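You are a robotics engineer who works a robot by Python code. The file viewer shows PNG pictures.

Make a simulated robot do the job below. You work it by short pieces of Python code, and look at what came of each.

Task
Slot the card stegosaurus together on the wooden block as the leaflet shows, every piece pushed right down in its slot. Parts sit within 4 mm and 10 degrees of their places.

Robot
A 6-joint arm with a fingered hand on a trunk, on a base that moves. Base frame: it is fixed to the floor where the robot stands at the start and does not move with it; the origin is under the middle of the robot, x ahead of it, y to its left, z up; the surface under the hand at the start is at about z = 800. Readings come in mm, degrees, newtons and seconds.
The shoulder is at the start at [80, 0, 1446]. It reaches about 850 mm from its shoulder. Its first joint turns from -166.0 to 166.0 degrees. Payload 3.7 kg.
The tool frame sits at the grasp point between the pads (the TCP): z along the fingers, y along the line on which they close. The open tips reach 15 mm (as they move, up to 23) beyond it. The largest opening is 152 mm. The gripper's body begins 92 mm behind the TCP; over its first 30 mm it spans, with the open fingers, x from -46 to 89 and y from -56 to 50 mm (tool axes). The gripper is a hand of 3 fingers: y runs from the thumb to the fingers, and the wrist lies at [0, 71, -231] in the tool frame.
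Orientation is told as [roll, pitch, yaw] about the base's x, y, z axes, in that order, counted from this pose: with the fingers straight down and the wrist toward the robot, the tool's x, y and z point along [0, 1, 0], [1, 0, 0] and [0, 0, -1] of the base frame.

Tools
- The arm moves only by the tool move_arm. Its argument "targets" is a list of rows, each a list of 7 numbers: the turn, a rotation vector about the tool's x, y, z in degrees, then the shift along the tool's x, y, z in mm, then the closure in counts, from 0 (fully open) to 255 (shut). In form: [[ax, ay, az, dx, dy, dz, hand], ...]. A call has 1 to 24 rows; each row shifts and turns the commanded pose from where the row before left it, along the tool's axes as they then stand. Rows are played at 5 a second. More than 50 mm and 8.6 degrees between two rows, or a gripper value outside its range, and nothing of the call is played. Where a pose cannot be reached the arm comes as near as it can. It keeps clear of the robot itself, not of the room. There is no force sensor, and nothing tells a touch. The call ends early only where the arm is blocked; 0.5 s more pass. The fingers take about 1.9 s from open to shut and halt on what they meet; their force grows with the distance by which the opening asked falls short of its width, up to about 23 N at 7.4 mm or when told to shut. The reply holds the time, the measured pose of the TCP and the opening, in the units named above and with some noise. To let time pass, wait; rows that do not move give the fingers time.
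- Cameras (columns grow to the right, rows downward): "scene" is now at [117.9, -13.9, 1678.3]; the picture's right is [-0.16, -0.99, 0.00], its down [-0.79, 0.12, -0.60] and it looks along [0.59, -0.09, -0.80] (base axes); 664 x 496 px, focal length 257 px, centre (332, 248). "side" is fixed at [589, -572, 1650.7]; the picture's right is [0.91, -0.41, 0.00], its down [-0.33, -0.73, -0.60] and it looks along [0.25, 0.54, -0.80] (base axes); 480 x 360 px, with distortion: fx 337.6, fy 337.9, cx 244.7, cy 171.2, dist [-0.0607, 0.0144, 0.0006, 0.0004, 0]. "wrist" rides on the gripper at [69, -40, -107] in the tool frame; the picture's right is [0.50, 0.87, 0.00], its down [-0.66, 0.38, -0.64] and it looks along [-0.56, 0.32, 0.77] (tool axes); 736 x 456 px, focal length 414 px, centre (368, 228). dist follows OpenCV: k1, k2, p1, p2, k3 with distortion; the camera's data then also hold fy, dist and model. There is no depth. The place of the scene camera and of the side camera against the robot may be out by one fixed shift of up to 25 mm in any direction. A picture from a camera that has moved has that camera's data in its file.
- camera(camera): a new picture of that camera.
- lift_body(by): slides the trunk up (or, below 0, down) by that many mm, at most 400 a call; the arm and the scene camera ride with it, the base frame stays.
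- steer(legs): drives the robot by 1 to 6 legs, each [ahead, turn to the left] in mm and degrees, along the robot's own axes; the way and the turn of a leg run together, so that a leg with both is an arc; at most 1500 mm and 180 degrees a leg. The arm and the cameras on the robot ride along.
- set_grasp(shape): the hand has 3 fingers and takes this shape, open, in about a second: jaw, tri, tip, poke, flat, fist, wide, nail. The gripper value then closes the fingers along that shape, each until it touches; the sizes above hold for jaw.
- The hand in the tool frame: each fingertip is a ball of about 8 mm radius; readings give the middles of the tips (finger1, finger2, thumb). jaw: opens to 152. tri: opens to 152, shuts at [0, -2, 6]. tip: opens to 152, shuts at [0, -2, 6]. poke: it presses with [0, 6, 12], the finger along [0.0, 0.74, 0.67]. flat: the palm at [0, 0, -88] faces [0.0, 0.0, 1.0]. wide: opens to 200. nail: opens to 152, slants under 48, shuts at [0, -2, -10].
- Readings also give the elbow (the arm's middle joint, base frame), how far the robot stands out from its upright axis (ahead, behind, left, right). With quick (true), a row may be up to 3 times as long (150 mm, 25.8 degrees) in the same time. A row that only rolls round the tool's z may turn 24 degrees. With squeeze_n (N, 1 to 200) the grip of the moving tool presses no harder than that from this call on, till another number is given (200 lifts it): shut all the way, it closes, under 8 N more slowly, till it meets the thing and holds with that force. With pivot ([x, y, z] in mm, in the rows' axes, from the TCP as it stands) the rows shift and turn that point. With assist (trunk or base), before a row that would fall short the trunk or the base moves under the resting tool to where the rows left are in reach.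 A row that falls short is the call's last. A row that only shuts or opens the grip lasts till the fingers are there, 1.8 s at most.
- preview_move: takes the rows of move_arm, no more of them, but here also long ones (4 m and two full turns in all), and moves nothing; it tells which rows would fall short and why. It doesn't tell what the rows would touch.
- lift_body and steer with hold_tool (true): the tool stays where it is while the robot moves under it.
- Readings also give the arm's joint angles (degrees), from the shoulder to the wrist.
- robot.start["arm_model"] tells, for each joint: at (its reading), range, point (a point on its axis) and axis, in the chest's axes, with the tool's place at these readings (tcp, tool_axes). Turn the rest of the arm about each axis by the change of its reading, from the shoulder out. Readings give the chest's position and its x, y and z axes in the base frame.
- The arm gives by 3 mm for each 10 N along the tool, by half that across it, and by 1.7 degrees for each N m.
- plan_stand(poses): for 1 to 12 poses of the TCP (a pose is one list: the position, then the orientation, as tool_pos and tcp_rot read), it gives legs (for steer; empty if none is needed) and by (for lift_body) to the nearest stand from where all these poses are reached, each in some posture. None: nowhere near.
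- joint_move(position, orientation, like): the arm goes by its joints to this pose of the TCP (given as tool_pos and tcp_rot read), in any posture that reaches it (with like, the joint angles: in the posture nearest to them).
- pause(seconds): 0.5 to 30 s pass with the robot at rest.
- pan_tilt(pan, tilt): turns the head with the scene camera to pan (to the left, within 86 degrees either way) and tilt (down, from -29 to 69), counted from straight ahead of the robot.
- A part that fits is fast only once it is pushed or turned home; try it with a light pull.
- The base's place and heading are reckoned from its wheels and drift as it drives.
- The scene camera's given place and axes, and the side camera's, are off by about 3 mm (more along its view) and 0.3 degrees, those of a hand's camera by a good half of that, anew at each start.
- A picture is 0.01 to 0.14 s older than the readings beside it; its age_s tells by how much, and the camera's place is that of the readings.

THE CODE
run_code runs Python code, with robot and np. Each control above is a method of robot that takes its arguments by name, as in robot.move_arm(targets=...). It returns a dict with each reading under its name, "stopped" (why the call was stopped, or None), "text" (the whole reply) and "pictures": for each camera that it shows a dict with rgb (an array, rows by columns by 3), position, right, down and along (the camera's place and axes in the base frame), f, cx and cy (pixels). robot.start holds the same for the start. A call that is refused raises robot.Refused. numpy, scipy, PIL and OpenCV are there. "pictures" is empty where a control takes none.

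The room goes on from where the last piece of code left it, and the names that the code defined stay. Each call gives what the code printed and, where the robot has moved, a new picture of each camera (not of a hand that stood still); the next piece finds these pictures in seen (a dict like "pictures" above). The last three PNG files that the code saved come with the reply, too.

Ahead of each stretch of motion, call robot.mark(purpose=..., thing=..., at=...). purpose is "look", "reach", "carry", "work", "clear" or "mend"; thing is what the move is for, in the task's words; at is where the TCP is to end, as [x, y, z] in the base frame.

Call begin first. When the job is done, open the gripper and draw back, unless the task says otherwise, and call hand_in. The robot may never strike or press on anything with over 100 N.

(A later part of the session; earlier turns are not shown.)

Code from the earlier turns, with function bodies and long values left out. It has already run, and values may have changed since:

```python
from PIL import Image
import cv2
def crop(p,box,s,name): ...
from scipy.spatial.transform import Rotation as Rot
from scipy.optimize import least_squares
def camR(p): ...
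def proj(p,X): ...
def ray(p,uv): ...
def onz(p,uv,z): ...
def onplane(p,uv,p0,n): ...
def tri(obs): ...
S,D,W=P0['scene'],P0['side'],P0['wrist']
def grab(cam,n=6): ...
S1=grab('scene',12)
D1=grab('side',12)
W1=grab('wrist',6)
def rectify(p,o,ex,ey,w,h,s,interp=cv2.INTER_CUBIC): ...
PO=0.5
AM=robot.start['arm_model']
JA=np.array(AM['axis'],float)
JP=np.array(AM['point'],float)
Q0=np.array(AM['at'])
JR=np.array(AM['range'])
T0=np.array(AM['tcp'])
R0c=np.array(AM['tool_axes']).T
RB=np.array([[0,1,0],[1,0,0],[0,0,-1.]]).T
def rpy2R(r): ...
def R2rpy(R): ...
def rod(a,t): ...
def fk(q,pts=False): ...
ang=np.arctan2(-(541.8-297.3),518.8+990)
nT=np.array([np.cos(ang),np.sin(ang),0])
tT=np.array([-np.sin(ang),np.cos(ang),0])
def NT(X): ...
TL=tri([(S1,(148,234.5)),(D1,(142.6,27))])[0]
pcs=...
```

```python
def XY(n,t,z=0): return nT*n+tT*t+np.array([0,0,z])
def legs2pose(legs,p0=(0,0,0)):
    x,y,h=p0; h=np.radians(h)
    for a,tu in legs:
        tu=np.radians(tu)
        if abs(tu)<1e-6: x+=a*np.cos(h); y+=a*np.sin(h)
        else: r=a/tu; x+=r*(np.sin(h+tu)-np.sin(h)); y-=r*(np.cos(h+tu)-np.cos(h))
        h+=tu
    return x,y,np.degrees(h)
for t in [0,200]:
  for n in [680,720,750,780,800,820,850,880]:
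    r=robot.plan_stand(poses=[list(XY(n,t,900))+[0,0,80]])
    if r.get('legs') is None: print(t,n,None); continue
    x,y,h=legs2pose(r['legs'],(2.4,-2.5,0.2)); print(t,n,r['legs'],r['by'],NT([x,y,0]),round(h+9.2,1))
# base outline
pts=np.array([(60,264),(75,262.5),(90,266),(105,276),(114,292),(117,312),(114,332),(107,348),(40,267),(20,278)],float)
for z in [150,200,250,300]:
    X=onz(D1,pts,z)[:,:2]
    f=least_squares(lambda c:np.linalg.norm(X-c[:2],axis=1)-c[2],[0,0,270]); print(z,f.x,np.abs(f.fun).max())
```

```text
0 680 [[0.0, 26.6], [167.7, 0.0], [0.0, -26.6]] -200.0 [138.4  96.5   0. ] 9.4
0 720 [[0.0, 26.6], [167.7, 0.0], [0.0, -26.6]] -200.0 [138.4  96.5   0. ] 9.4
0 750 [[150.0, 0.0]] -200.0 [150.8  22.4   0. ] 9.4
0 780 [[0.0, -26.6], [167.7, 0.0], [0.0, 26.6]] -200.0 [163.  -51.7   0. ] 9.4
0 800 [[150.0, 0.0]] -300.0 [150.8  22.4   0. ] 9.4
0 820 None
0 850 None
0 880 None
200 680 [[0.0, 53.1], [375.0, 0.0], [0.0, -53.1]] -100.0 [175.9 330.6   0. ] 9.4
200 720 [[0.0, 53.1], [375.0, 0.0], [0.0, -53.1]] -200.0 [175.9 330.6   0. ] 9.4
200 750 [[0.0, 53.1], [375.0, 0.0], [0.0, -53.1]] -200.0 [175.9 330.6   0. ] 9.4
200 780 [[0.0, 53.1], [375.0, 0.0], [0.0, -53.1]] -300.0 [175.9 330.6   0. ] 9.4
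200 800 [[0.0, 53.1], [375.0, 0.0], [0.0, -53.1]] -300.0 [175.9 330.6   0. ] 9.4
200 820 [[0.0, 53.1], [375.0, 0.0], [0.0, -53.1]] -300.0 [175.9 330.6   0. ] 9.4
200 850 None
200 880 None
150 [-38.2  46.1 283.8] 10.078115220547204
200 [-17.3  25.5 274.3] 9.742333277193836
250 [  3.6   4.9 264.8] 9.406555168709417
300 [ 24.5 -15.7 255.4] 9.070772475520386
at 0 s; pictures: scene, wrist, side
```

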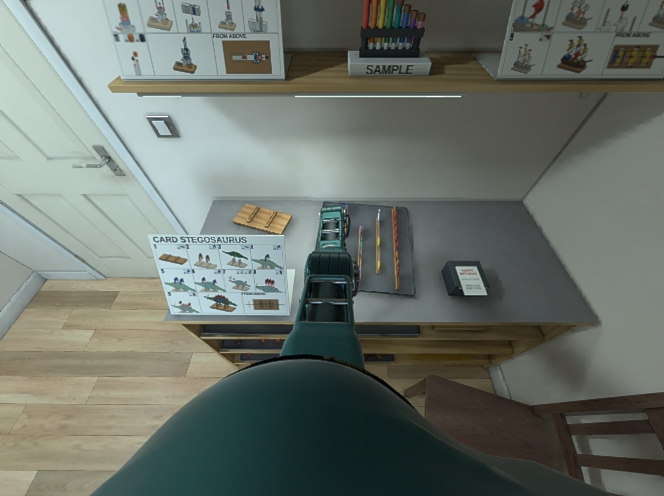

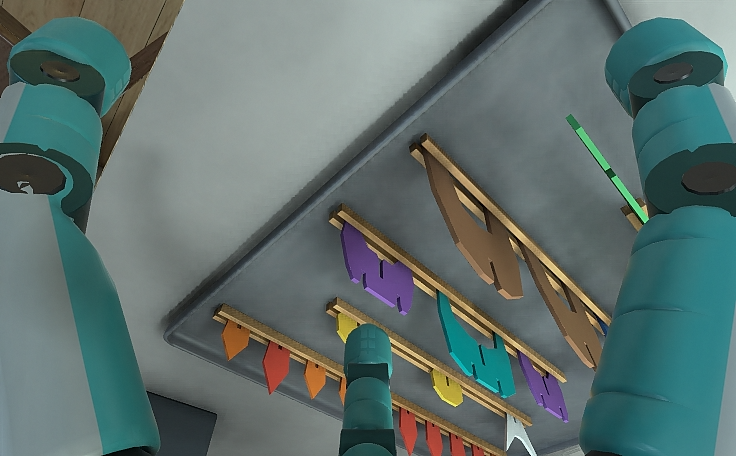

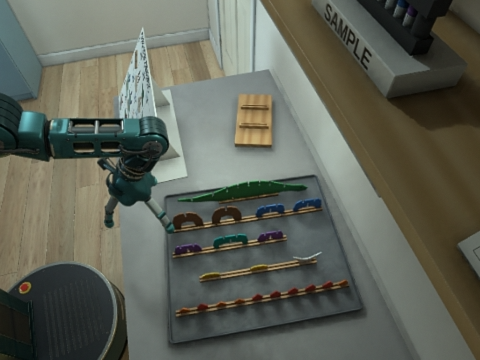

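```python
RZ=lambda d: rod(np.array([0,0,1.]),np.radians(d))
RY=lambda d: rod(np.array([0,1.,0]),np.radians(d))
RX=lambda d: rod(np.array([1.,0,0]),np.radians(d))
Tz,Rz0,Pz,_=fk(np.zeros(7),True)
WR=Rz0.T@(Pz[5]-Tz); print('wrist in tool',WR)
L1=np.hypot(35,341.3); a1=np.degrees(np.arctan2(35,341.3)); L2=np.hypot(35,261.8); a2=-np.degrees(np.arctan2(35,261.8))
def ik(p,R,base,zc):
    """base=(x,y,heading deg); zc chest height. returns list of (q,reach,margin)"""
    Rb=RZ(base[2]); pc=Rb.T@(np.array(p)-np.array([base[0],base[1],zc])); Rc=Rb.T@R
    w=pc+Rc@WR-np.array([79.9,0,0]); d=np.linalg.norm(w)
    if d>L1+L2-0.2: return [],d
    az=np.degrees(np.arctan2(w[1],w[0])); r=np.hypot(w[0],w[1])
    th=np.degrees(np.arctan2(r,-w[2])); g=np.degrees(np.arccos((d*d-L1*L1-L2*L2)/(2*L1*L2)))
    be=np.degrees(np.arctan2(L2*np.sin(np.radians(g)),L1+L2*np.cos(np.radians(g))))
    q2=th-be-a1; q4=g+a1-a2; q1=-az
    Rf=RZ(az)@RY(-(q2+q4)); M=Rf.T@Rc@Rz0.T   # = RZ(-q5)RY(-q6)RZ(-q7)
    b=np.degrees(np.arccos(np.clip(M[2,2],-1,1))); A=np.degrees(np.arctan2(M[1,2],M[0,2])); C=np.degrees(np.arctan2(M[2,1],-M[2,0]))
    out=[]; wr=lambda x:(x+180)%360-180
    for (aa,bb,cc) in [(A,b,C),(wr(A+180),-b,wr(C+180))]:
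        q=np.array([q1,q2,0,q4,-aa,-bb,-cc]); m=np.minimum(q-JR[:,0],JR[:,1]-q); m[2]=999
        if m.min()>0: out.append((q,m.min()))
    return out,d
print(ik([527.9,-96.2,1446.7-523.5],rpy2R([0,0.5,0]),(0,0,0),1446.7))
def Rg(yaw,tilt):
    """tool y at azimuth yaw (horizontal); tilt: rotation about tool y (+ turns fingers toward tool +x)"""
    return RZ(yaw)@RB@RY(tilt)
print(np.round(Rg(75.5,-30),2), np.round(Rg(-104.5,30),2))
BLK=XY(936,327); uB=np.array([np.cos(np.radians(64.5)),np.sin(np.radians(64.5)),0])
def best(p,R,base,zs=range(1100,1480,20)):
    res=[]
    for zc in zs:
        s,d=ik(p,R,base,zc)
        for q,m in s:
            if m>3 and d<600: res.append((zc,d,q))
    return res
def show(name,p,yaw,tilts,base):
    s=''
    for tl in tilts:
        r=best(p,Rg(yaw,tl),base)
        s+=f' {tl}:'+(f'{r[0][0]}-{r[-1][0]}' if r else '--')
    print(name,yaw,s)
for tb in [0,100,200,300]:
    b=XY(195,tb); base=(b[0],b[1],-9.2); print('== t',tb)
    c=BLK+[0,0,930]
    show('rib place',c,64.5,[-20,-30,-40,-50,-60],base); show('rib place',c,-115.5,[20,30,40,50,60],base)
    show('spk place',c+uB*140,64.5,[-20,-30,-40,-50,-60],base); show('spk place',c+uB*140,-115.5,[20,30,40,50,60],base)
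    show('plate place',c,154.5,[20,10,0,-10,-20,-30,-40,-50],base); show('plate place',c,-25.5,[20,30,40,50,60],base)
    for nm,p in [('o4',XY(979,-271,835)),('blue2',XY(966,-45,850)),('leg1',XY(638,0,860)),('o1',XY(590,-233,835))]:
        show(nm,p,75.5,[0,-20,-30,-40,-50,-60],base); show(nm,p,-104.5,[0,20,30,40,50,60],base)
```

```text
wrist in tool [   0.1   70.7 -230.6]
([(array([  10.5,   51.3,    0. ,   22.4,   -7.4, -113.5,  -10.9]), np.float64(1.5158618715892231))], np.float64(605.42715304297))
[[-0.8  0.2  0.5]
 [ 0.2  1.  -0.1]
 [-0.5  0.  -0.9]] [[ 0.8 -0.2  0.5]
 [-0.2 -1.  -0.1]
 [ 0.5  0.  -0.9]]
== t 0
rib place 64.5  -20:-- -30:-- -40:-- -50:-- -60:--
rib place -115.5  20:-- 30:-- 40:1100-1240 50:1100-1280 60:1100-1280
spk place 64.5  -20:-- -30:-- -40:-- -50:-- -60:--
spk place -115.5  20:-- 30:-- 40:-- 50:-- 60:--
plate place 154.5  20:-- 10:-- 0:-- -10:-- -20:-- -30:-- -40:1100-1220 -50:1100-1240
plate place -25.5  20:-- 30:-- 40:-- 50:-- 60:--
o4 75.5  0:-- -20:-- -30:-- -40:1100-1100 -50:1100-1180 -60:1100-1200
o4 -104.5  0:-- 20:-- 30:-- 40:-- 50:-- 60:--
blue2 75.5  0:-- -20:-- -30:1100-1180 -40:1100-1260 -50:1100-1280 -60:1100-1280
blue2 -104.5  0:-- 20:-- 30:1100-1200 40:1100-1260 50:1100-1300 60:1100-1300
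leg1 75.5  0:1380-1460 -20:1300-1460 -30:1260-1460 -40:1200-1460 -50:1180-1460 -60:1160-1460
leg1 -104.5  0:1340-1460 20:1260-1460 30:1220-1460 40:1200-1460 50:1200-1460 60:1200-1460
o1 75.5  0:1220-1460 -20:1160-1460 -30:1140-1460 -40:1160-1460 -50:1160-1460 -60:1140-1460
o1 -104.5  0:1420-1460 20:1380-1460 30:1360-1460 40:1340-1460 50:1300-1460 60:1260-1460
== t 100
rib place 64.5  -20:-- -30:-- -40:-- -50:-- -60:--
rib place -115.5  20:1100-1220 30:1100-1320 40:1100-1360 50:1100-1380 60:1100-1360
spk place 64.5  -20:-- -30:-- -40:-- -50:-- -60:--
spk place -115.5  20:-- 30:-- 40:-- 50:-- 60:--
plate place 154.5  20:-- 10:-- 0:-- -10:-- -20:1100-1200 -30:1100-1280 -40:1100-1300 -50:1100-1300
plate place -25.5  20:-- 30:-- 40:-- 50:-- 60:--
o4 75.5  0:-- -20:-- -30:-- -40:-- -50:-- -60:--
o4 -104.5  0:-- 20:-- 30:-- 40:-- 50:-- 60:--
blue2 75.5  0:-- -20:-- -30:1100-1160 -40:1100-1240 -50:1100-1280 -60:1100-1280
blue2 -104.5  0:-- 20:-- 30:-- 40:1100-1200 50:1100-1240 60:1100-1240
leg1 75.5  0:1320-1460 -20:1240-1460 -30:1200-1460 -40:1180-1460 -50:1200-1460 -60:1180-1460
leg1 -104.5  0:1400-1460 20:1320-1460 30:1280-1460 40:1220-1460 50:1140-1460 60:1140-1460
o1 75.5  0:1160-1460 -20:1120-1460 -30:1100-1460 -40:1100-1460 -50:1100-1460 -60:1100-1460
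o1 -104.5  0:1380-1380 20:1380-1420 30:1360-1440 40:1340-1420 50:1320-1420 60:1300-1380
== t 200
rib place 64.5  -20:-- -30:-- -40:1100-1220 -50:1100-1260 -60:1100-1280
rib place -115.5  20:1100-1320 30:1100-1380 40:1100-1420 50:1100-1420 60:1100-1420
spk place 64.5  -20:-- -30:-- -40:-- -50:-- -60:--
spk place -115.5  20:-- 30:-- 40:1100-1220 50:1100-1260 60:1100-1280
plate place 154.5  20:-- 10:-- 0:-- -10:1100-1240 -20:1100-1300 -30:1100-1320 -40:1100-1340 -50:1100-1320
plate place -25.5  20:-- 30:-- 40:-- 50:-- 60:--
o4 75.5  0:-- -20:-- -30:-- -40:-- -50:-- -60:--
o4 -104.5  0:-- 20:-- 30:-- 40:-- 50:-- 60:--
blue2 75.5  0:-- -20:-- -30:-- -40:1100-1200 -50:1100-1240 -60:1100-1240
blue2 -104.5  0:-- 20:-- 30:-- 40:-- 50:1100-1100 60:1100-1140
leg1 75.5  0:1260-1460 -20:1200-1460 -30:1160-1460 -40:1140-1460 -50:1160-1460 -60:1160-1460
leg1 -104.5  0:1420-1460 20:1380-1460 30:1340-1460 40:1280-1460 50:1220-1460 60:1120-1460
o1 75.5  0:1100-1400 -20:1100-1460 -30:1100-1460 -40:1100-1460 -50:1100-1440 -60:1100-1420
o1 -104.5  0:-- 20:-- 30:1300-1300 40:1300-1300 50:1280-1300 60:1260-1280
== t 300
rib place 64.5  -20:-- -30:1100-1260 -40:1100-1320 -50:1100-1340 -60:1100-1340
rib place -115.5  20:1100-1340 30:1100-1400 40:1100-1420 50:1100-1440 60:1100-1440
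spk place 64.5  -20:-- -30:-- -40:-- -50:-- -60:--
spk place -115.5  20:-- 30:1100-1260 40:1100-1320 50:1100-1340 60:1100-1340
plate place 154.5  20:-- 10:-- 0:1100-1220 -10:1100-1300 -20:1100-1320 -30:1100-1320 -40:1100-1320 -50:1100-1300
plate place -25.5  20:-- 30:-- 40:-- 50:-- 60:--
o4 75.5  0:-- -20:-- -30:-- -40:-- -50:-- -60:--
o4 -104.5  0:-- 20:-- 30:-- 40:-- 50:-- 60:--
blue2 75.5  0:-- -20:-- -30:-- -40:-- -50:1100-1140 -60:1100-1160
blue2 -104.5  0:-- 20:-- 30:-- 40:-- 50:-- 60:--
leg1 75.5  0:1180-1460 -20:1140-1460 -30:1100-1460 -40:1100-1460 -50:1100-1460 -60:1100-1460
leg1 -104.5  0:1380-1380 20:1380-1460 30:1360-1460 40:1320-1460 50:1280-1440 60:1220-1420
o1 75.5  0:1100-1260 -20:1100-1340 -30:1100-1360 -40:1100-1360 -50:1100-1340 -60:1100-1320
o1 -104.5  0:-- 20:-- 30:-- 40:-- 50:-- 60:--
at 0 s; pictures: none, as the robot has not moved
```

```python
import time
def zoom(p,box,s,name,step=10,pts=None):
    from PIL import ImageDraw
    im=Image.fromarray(p['rgb']).crop(box); im=im.resize((int(im.width*s),int(im.height*s)),Image.BICUBIC)
    d=ImageDraw.Draw(im)
    for x in range((box[0]//step+1)*step,box[2],step):
        d.line([((x-box[0])*s,0),((x-box[0])*s,6)],fill=(255,255,0)); d.text(((x-box[0])*s+2,6),str(x),fill=(255,255,0))
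    for y in range((box[1]//step+1)*step,box[3],step):
        d.line([(0,(y-box[1])*s),(6,(y-box[1])*s)],fill=(255,255,0)); d.text((8,(y-box[1])*s-5),str(y),fill=(255,255,0))
    if pts is not None:
        for L in pts:
            L=(np.asarray(L).reshape(-1,2)-box[:2])*s
            if len(L)>1: d.line([tuple(q) for q in L],fill=(255,0,255),width=1)
            else: q=L[0]; d.line([(q[0]-4,q[1]),(q[0]+4,q[1])],fill=(255,0,255)); d.line([(q[0],q[1]-4),(q[0],q[1]+4)],fill=(255,0,255))
    im.save(name)
zoom(W1,(400,125,550,310),7,'a.png')
zoom(W1,(320,195,530,405),6,'b.png')
zoom(W1,(200,295,360,405),8,'c.png')
```

```text
at 0 s; pictures: a.png, b.png, c.png
```

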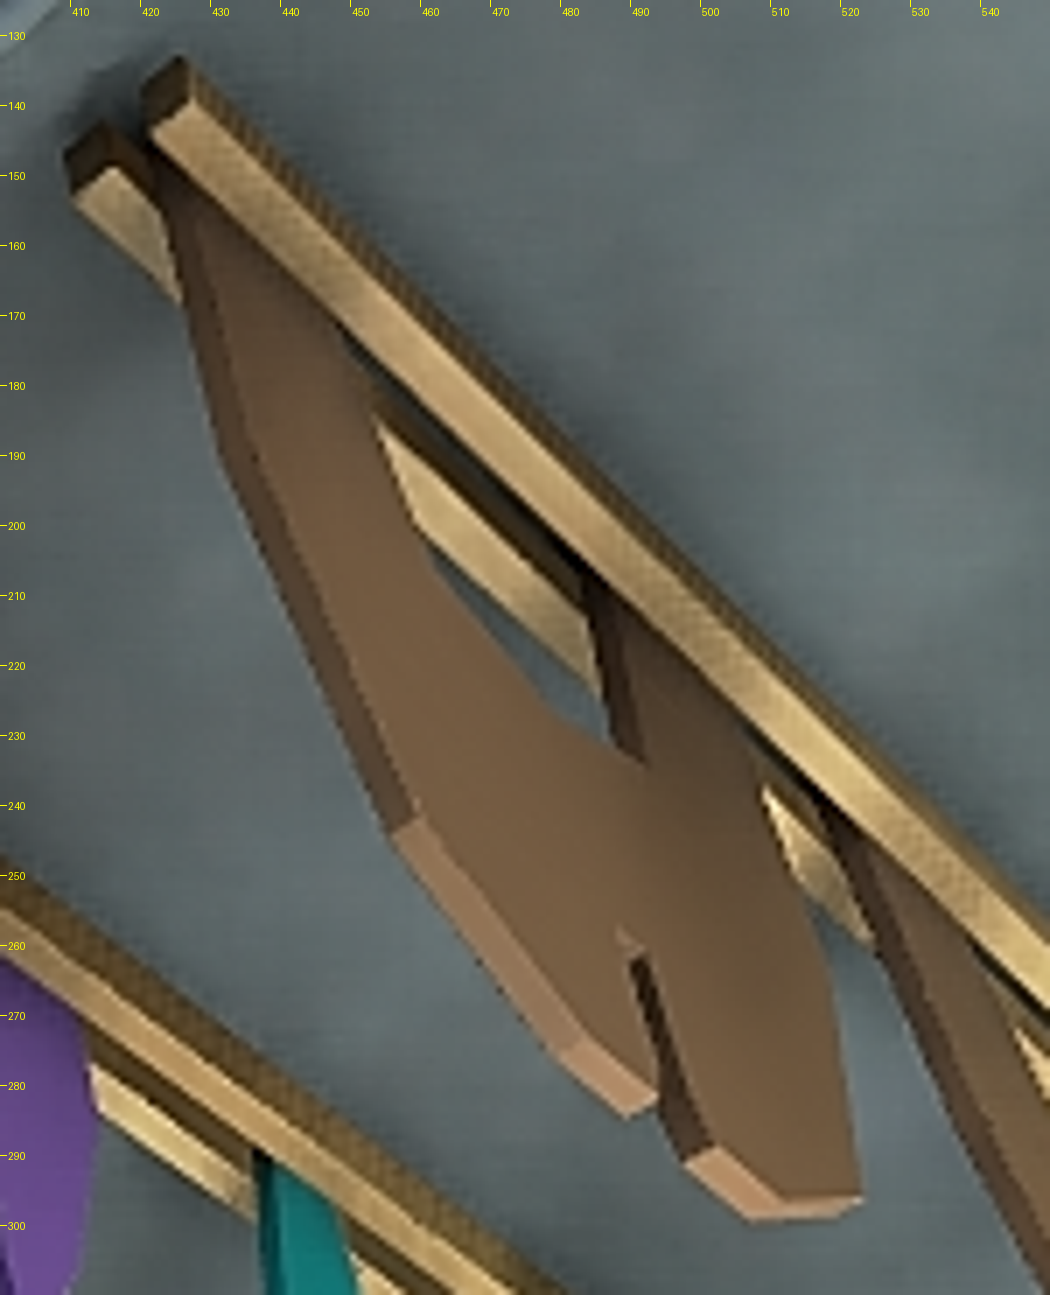

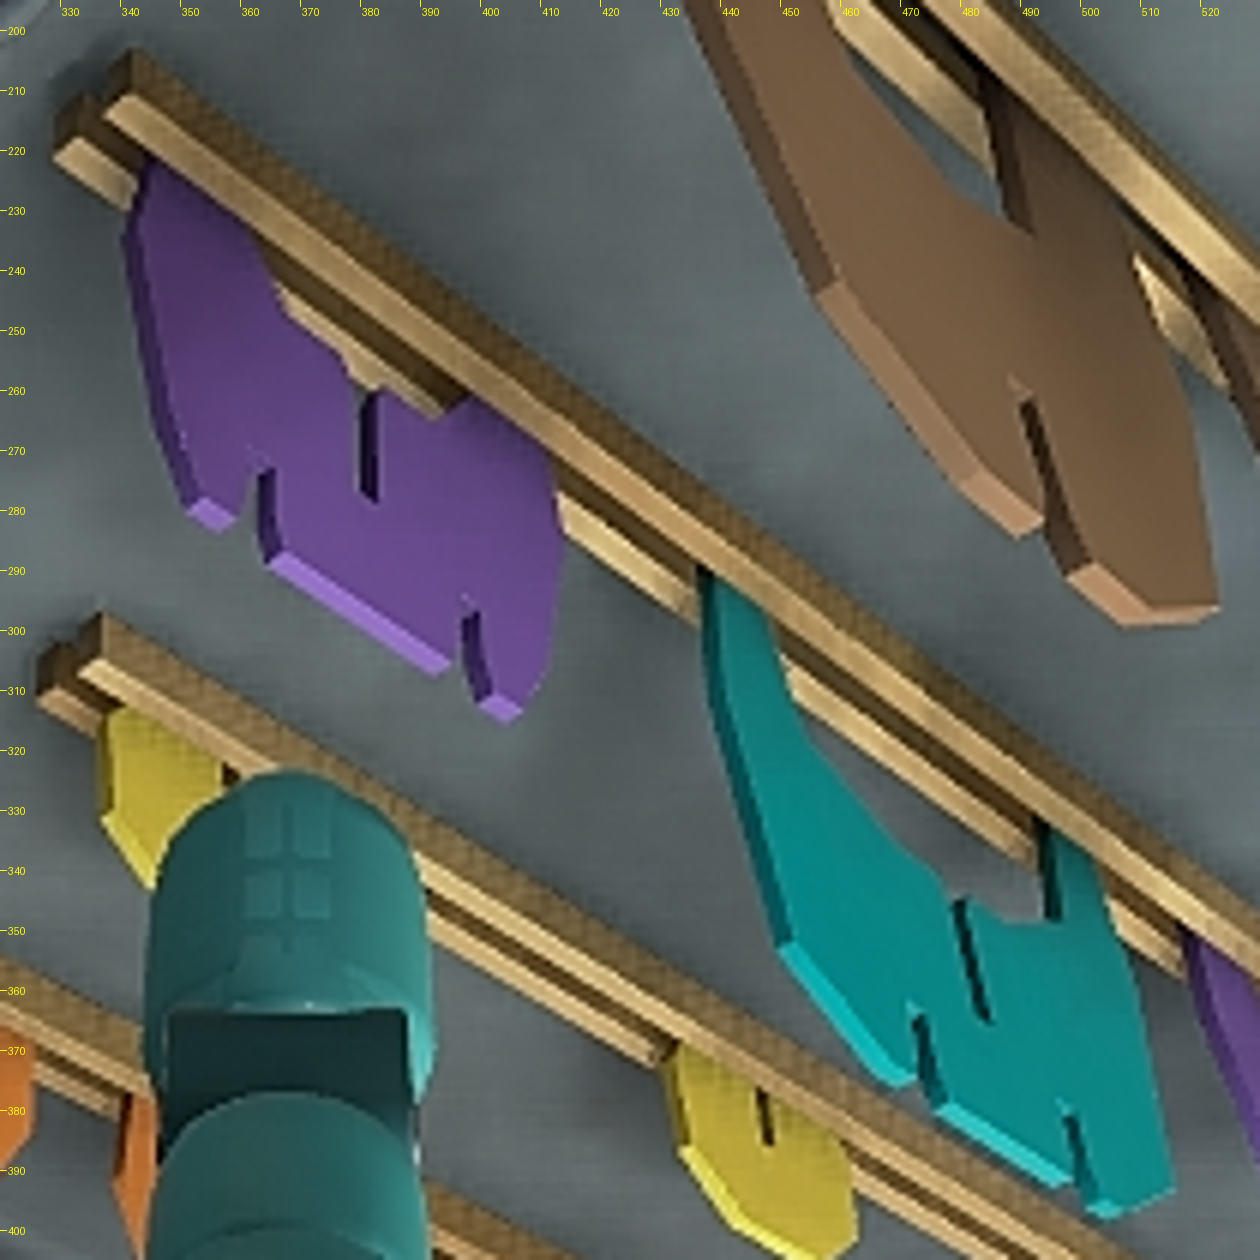

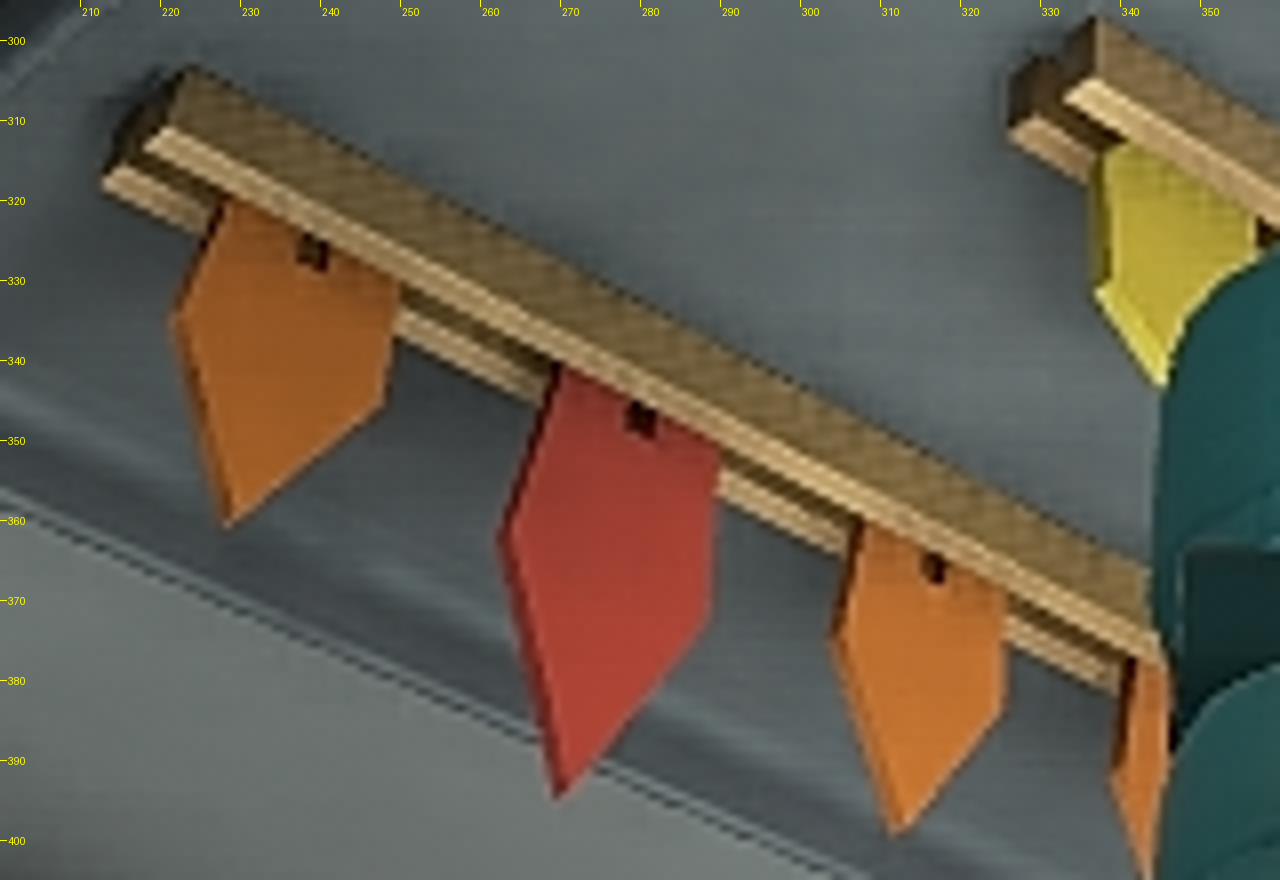

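```python
from PIL import ImageDraw
ZT=803.
b1=onz(W1,[(425.7,133),(550,258)],ZT); b2=onz(W1,[(342.5,203),(530,335.5)],ZT); b3=onz(W1,[(337,297),(502,390)],ZT); b4=onz(W1,[(224,303),(343,366.5)],ZT)
for b in (b1,b2,b3,b4):
    d=b[1]-b[0]; print(b[0],np.degrees(np.arctan2(d[1],d[0])))
aR=np.radians(-14.5); uR=np.array([np.cos(aR),np.sin(aR),0]); vR=np.array([-np.sin(aR),np.cos(aR),0]); EZ=np.array([0,0,1.])
def UV(X): X=np.asarray(X,float); return np.stack([X@uR,X@vR,X[...,2]],-1)
print(UV(np.array([b1[0],b2[0],b3[0],b4[0]])))
top=onplane(W1,(427.8,139.5),b1[0],vR); print('rail top',UV(top))
print(UV(onz(W1,[(427.8,139.5),(421.3,144),(416.3,148.7),(410.3,153.3)],top[2])))
def rectgrid(p,o,ex,ey,x0,x1,y0,y1,s,name=None,step=10,lines=None):
    """picture of plane o+x*ex+y*ey, y up"""
    im=rectify(p,np.array(o)+x0*np.array(ex)+y1*np.array(ey),ex,-np.array(ey),x1-x0,y1-y0,s)
    im=Image.fromarray(im); d=ImageDraw.Draw(im)
    for x in np.arange(np.ceil(x0/step)*step,x1,step):
        d.text(((x-x0)*s+2,2),'%g'%x,fill=(255,255,0))
        for y in np.arange(np.ceil(y0/step)*step,y1,step):
            X,Y=(x-x0)*s,(y1-y)*s; d.line([(X-2,Y),(X+2,Y)],fill=(255,255,255)); d.line([(X,Y-2),(X,Y+2)],fill=(255,255,255))
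    for y in np.arange(np.ceil(y0/step)*step,y1,step): d.text((2,(y1-y)*s-5),'%g'%y,fill=(255,255,0))
    if lines is not None:
        for L in lines: d.line([((x-x0)*s,(y1-y)*s) for x,y in L],fill=(255,0,255))
    if name: im.save(name)
    return im
def vstack(ims,name):
    Wd=max(i.width for i in ims); o=Image.new('RGB',(Wd,sum(i.height for i in ims))); y=0
    for i in ims: o.paste(i,(0,y)); y+=i.height
    o.save(name)
def hstack(ims,name):
    H=max(i.height for i in ims); o=Image.new('RGB',(sum(i.width for i in ims),H)); x=0
    for i in ims: o.paste(i,(x,0)); x+=i.width
    o.save(name); return o
vs=[UV(b[0])[1]-4.5 for b in (b1,b2,b3,b4)]
rectgrid(W1,vs[0]*vR,uR,EZ,580,810,795,900,6,'a.png')
rectgrid(W1,vs[1]*vR,uR,EZ,580,900,795,885,4.6,'b.png')
vstack([rectgrid(W1,vs[2]*vR,uR,EZ,640,960,795,870,4.6),rectgrid(W1,vs[3]*vR,uR,EZ,580,740,795,860,9)],'c.png')
```

```text
[ 573.7 -109.6  803. ] -15.068509388715507
[ 554.9 -180.6  803. ] -12.325818658582575
[ 596.2 -269.   803. ] -11.797166844257204
[ 517.2 -323.5  803. ] -15.268250207702224
[[ 582.9   37.6  803. ]
 [ 582.4  -36.   803. ]
 [ 644.5 -111.2  803. ]
 [ 581.7 -183.7  803. ]]
rail top [583.6  37.6 810.1]
[[583.6  37.6 810.1]
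 [583.1  33.  810.1]
 [583.4  28.8 810.1]
 [583.2  24.2 810.1]]
at 0 s; pictures: a.png, b.png, c.png
```

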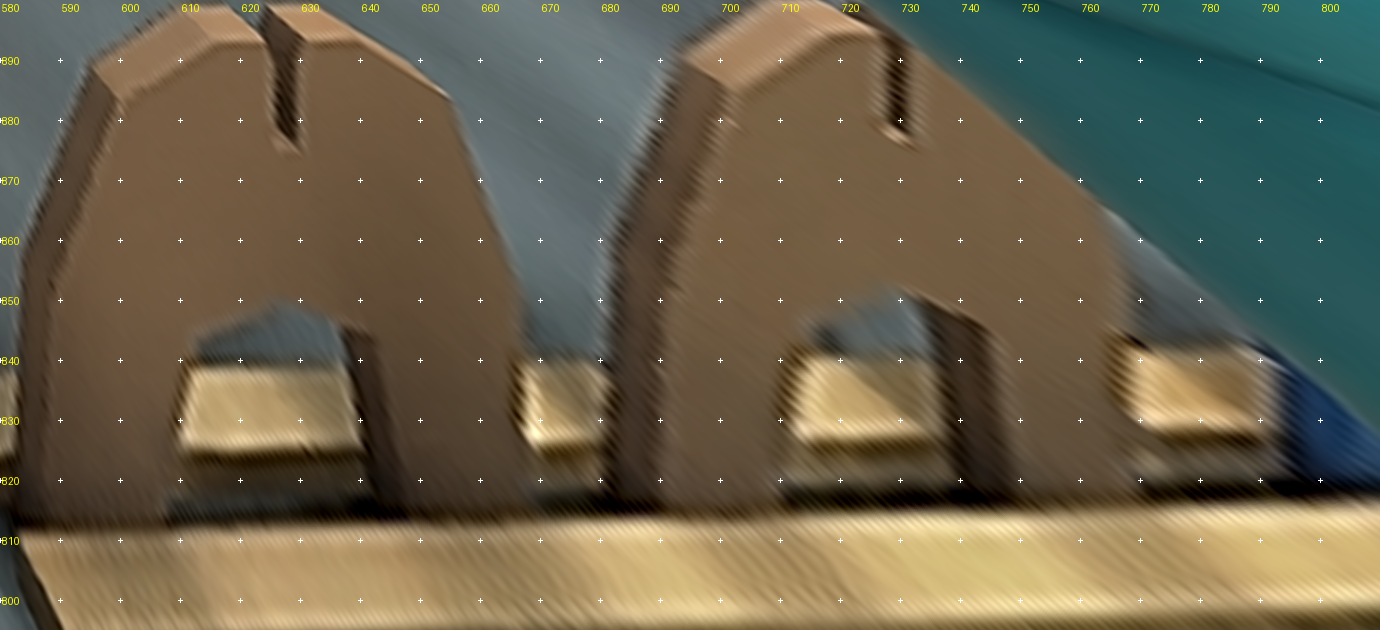

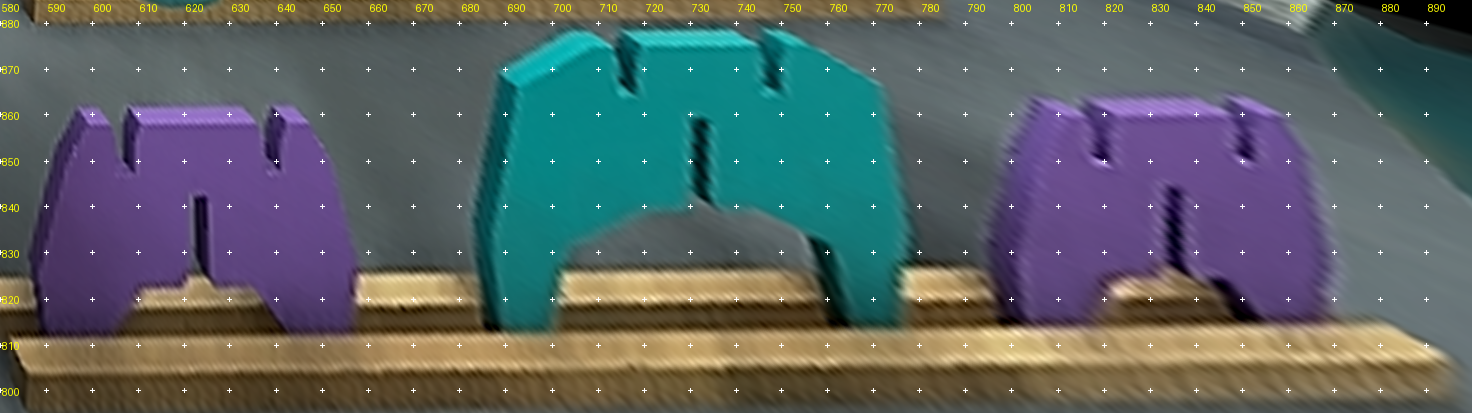

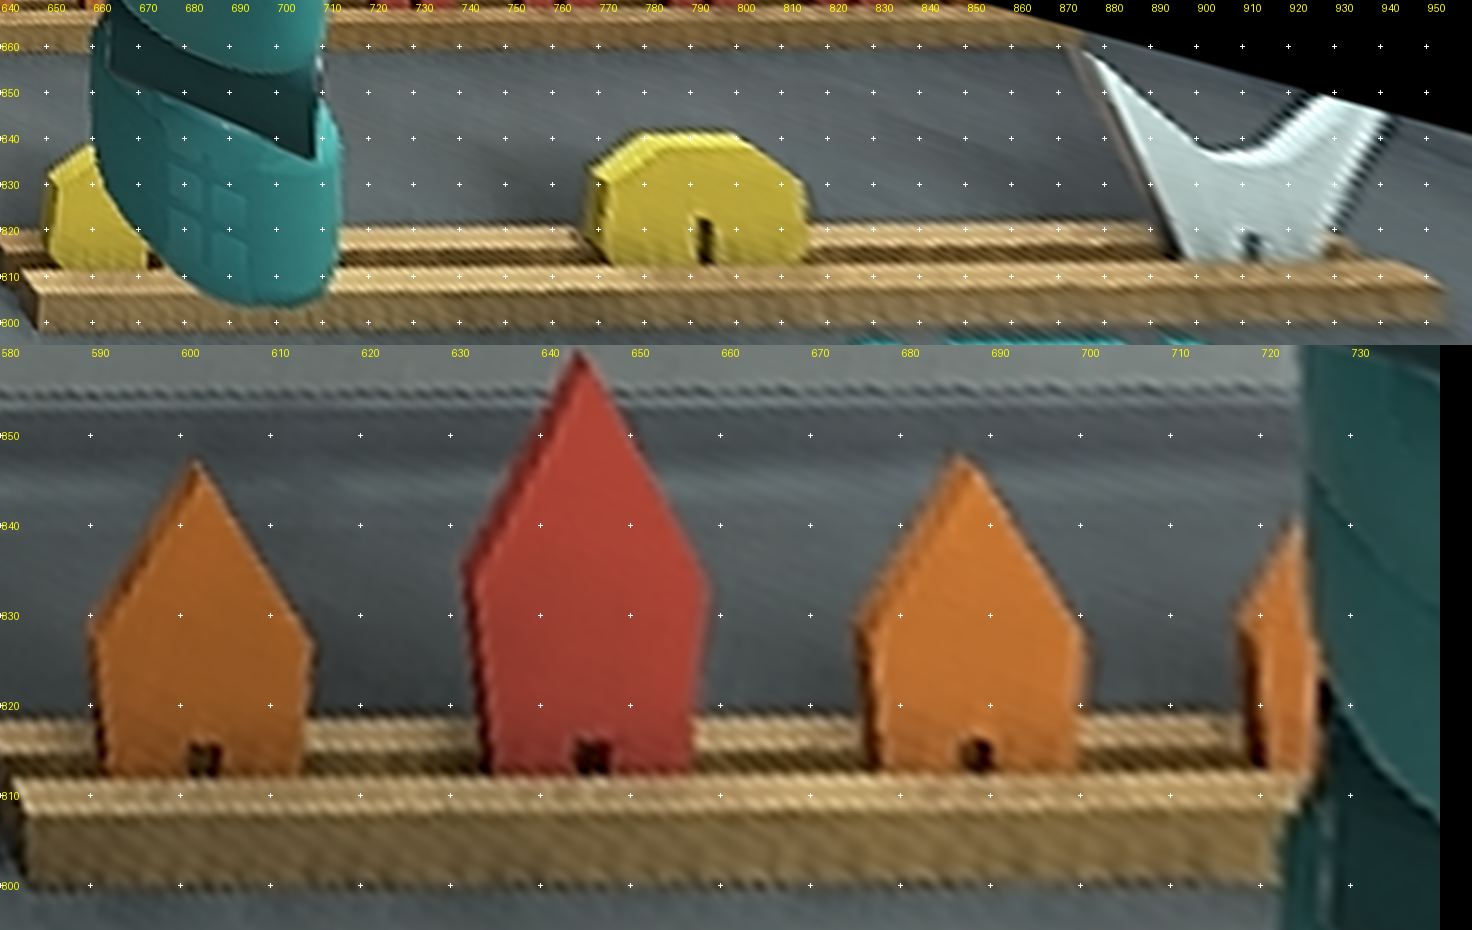

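```python
def world_pts(r):
    q=np.array(r['joint angles']); t,R,P,A=fk(q,True); C=np.array(r['chest axes']).T; c=np.array(r['chest position'])
    return P@C.T+c,A@C.T,C@t+c,C@R
P,A,t_,R_=world_pts(robot.start)
print(P,t_)
def boxlines(c0,c1,e1,e2,h1,h2):
    L=[]
    for s1,s2 in [(1,1),(1,-1),(-1,-1),(-1,1)]:
        L.append(np.array([c0+s1*h1*e1+s2*h2*e2,c1+s1*h1*e1+s2*h2*e2]))
    return L
e1=A[5]/np.linalg.norm(A[5]); e2=np.cross(A[4],e1)
LL=boxlines(P[4],P[5],e1,e2,30,30)+[np.array([P[1],P[3],P[4],P[5],P[6],t_])]
tips=np.array(robot.start['fingertips'])@rpy2R(robot.start['tcp_rot']).T+robot.start['tool_pos']
zoom(D1,(0,80,200,250),7,'a.png',pts=[proj(D1,l) for l in LL]+[proj(D1,x) for x in tips]+[proj(D1,W1['position'])])
zoom(S1,(270,190,390,370),7,'b.png',pts=[proj(S1,l) for l in LL[:4]]+[proj(S1,LL[4][1:])])
zoom(W1,(0,0,736,456),2,'c.png',step=50,pts=[proj(W1,x) for x in tips])
```

```text
[[  79.     0.1 1545. ]
 [  79.     0.1 1446.8]
 [ 155.6  -14.2 1380.3]
 [ 356.6  -51.3 1251.8]
 [ 427.9  -64.6 1197.2]
 [ 597.6  -96.  1153.6]
 [ 552.6  -96.  1099.9]] [526.7 -95.8 923.1]
at 0 s; pictures: a.png, b.png, c.png
```

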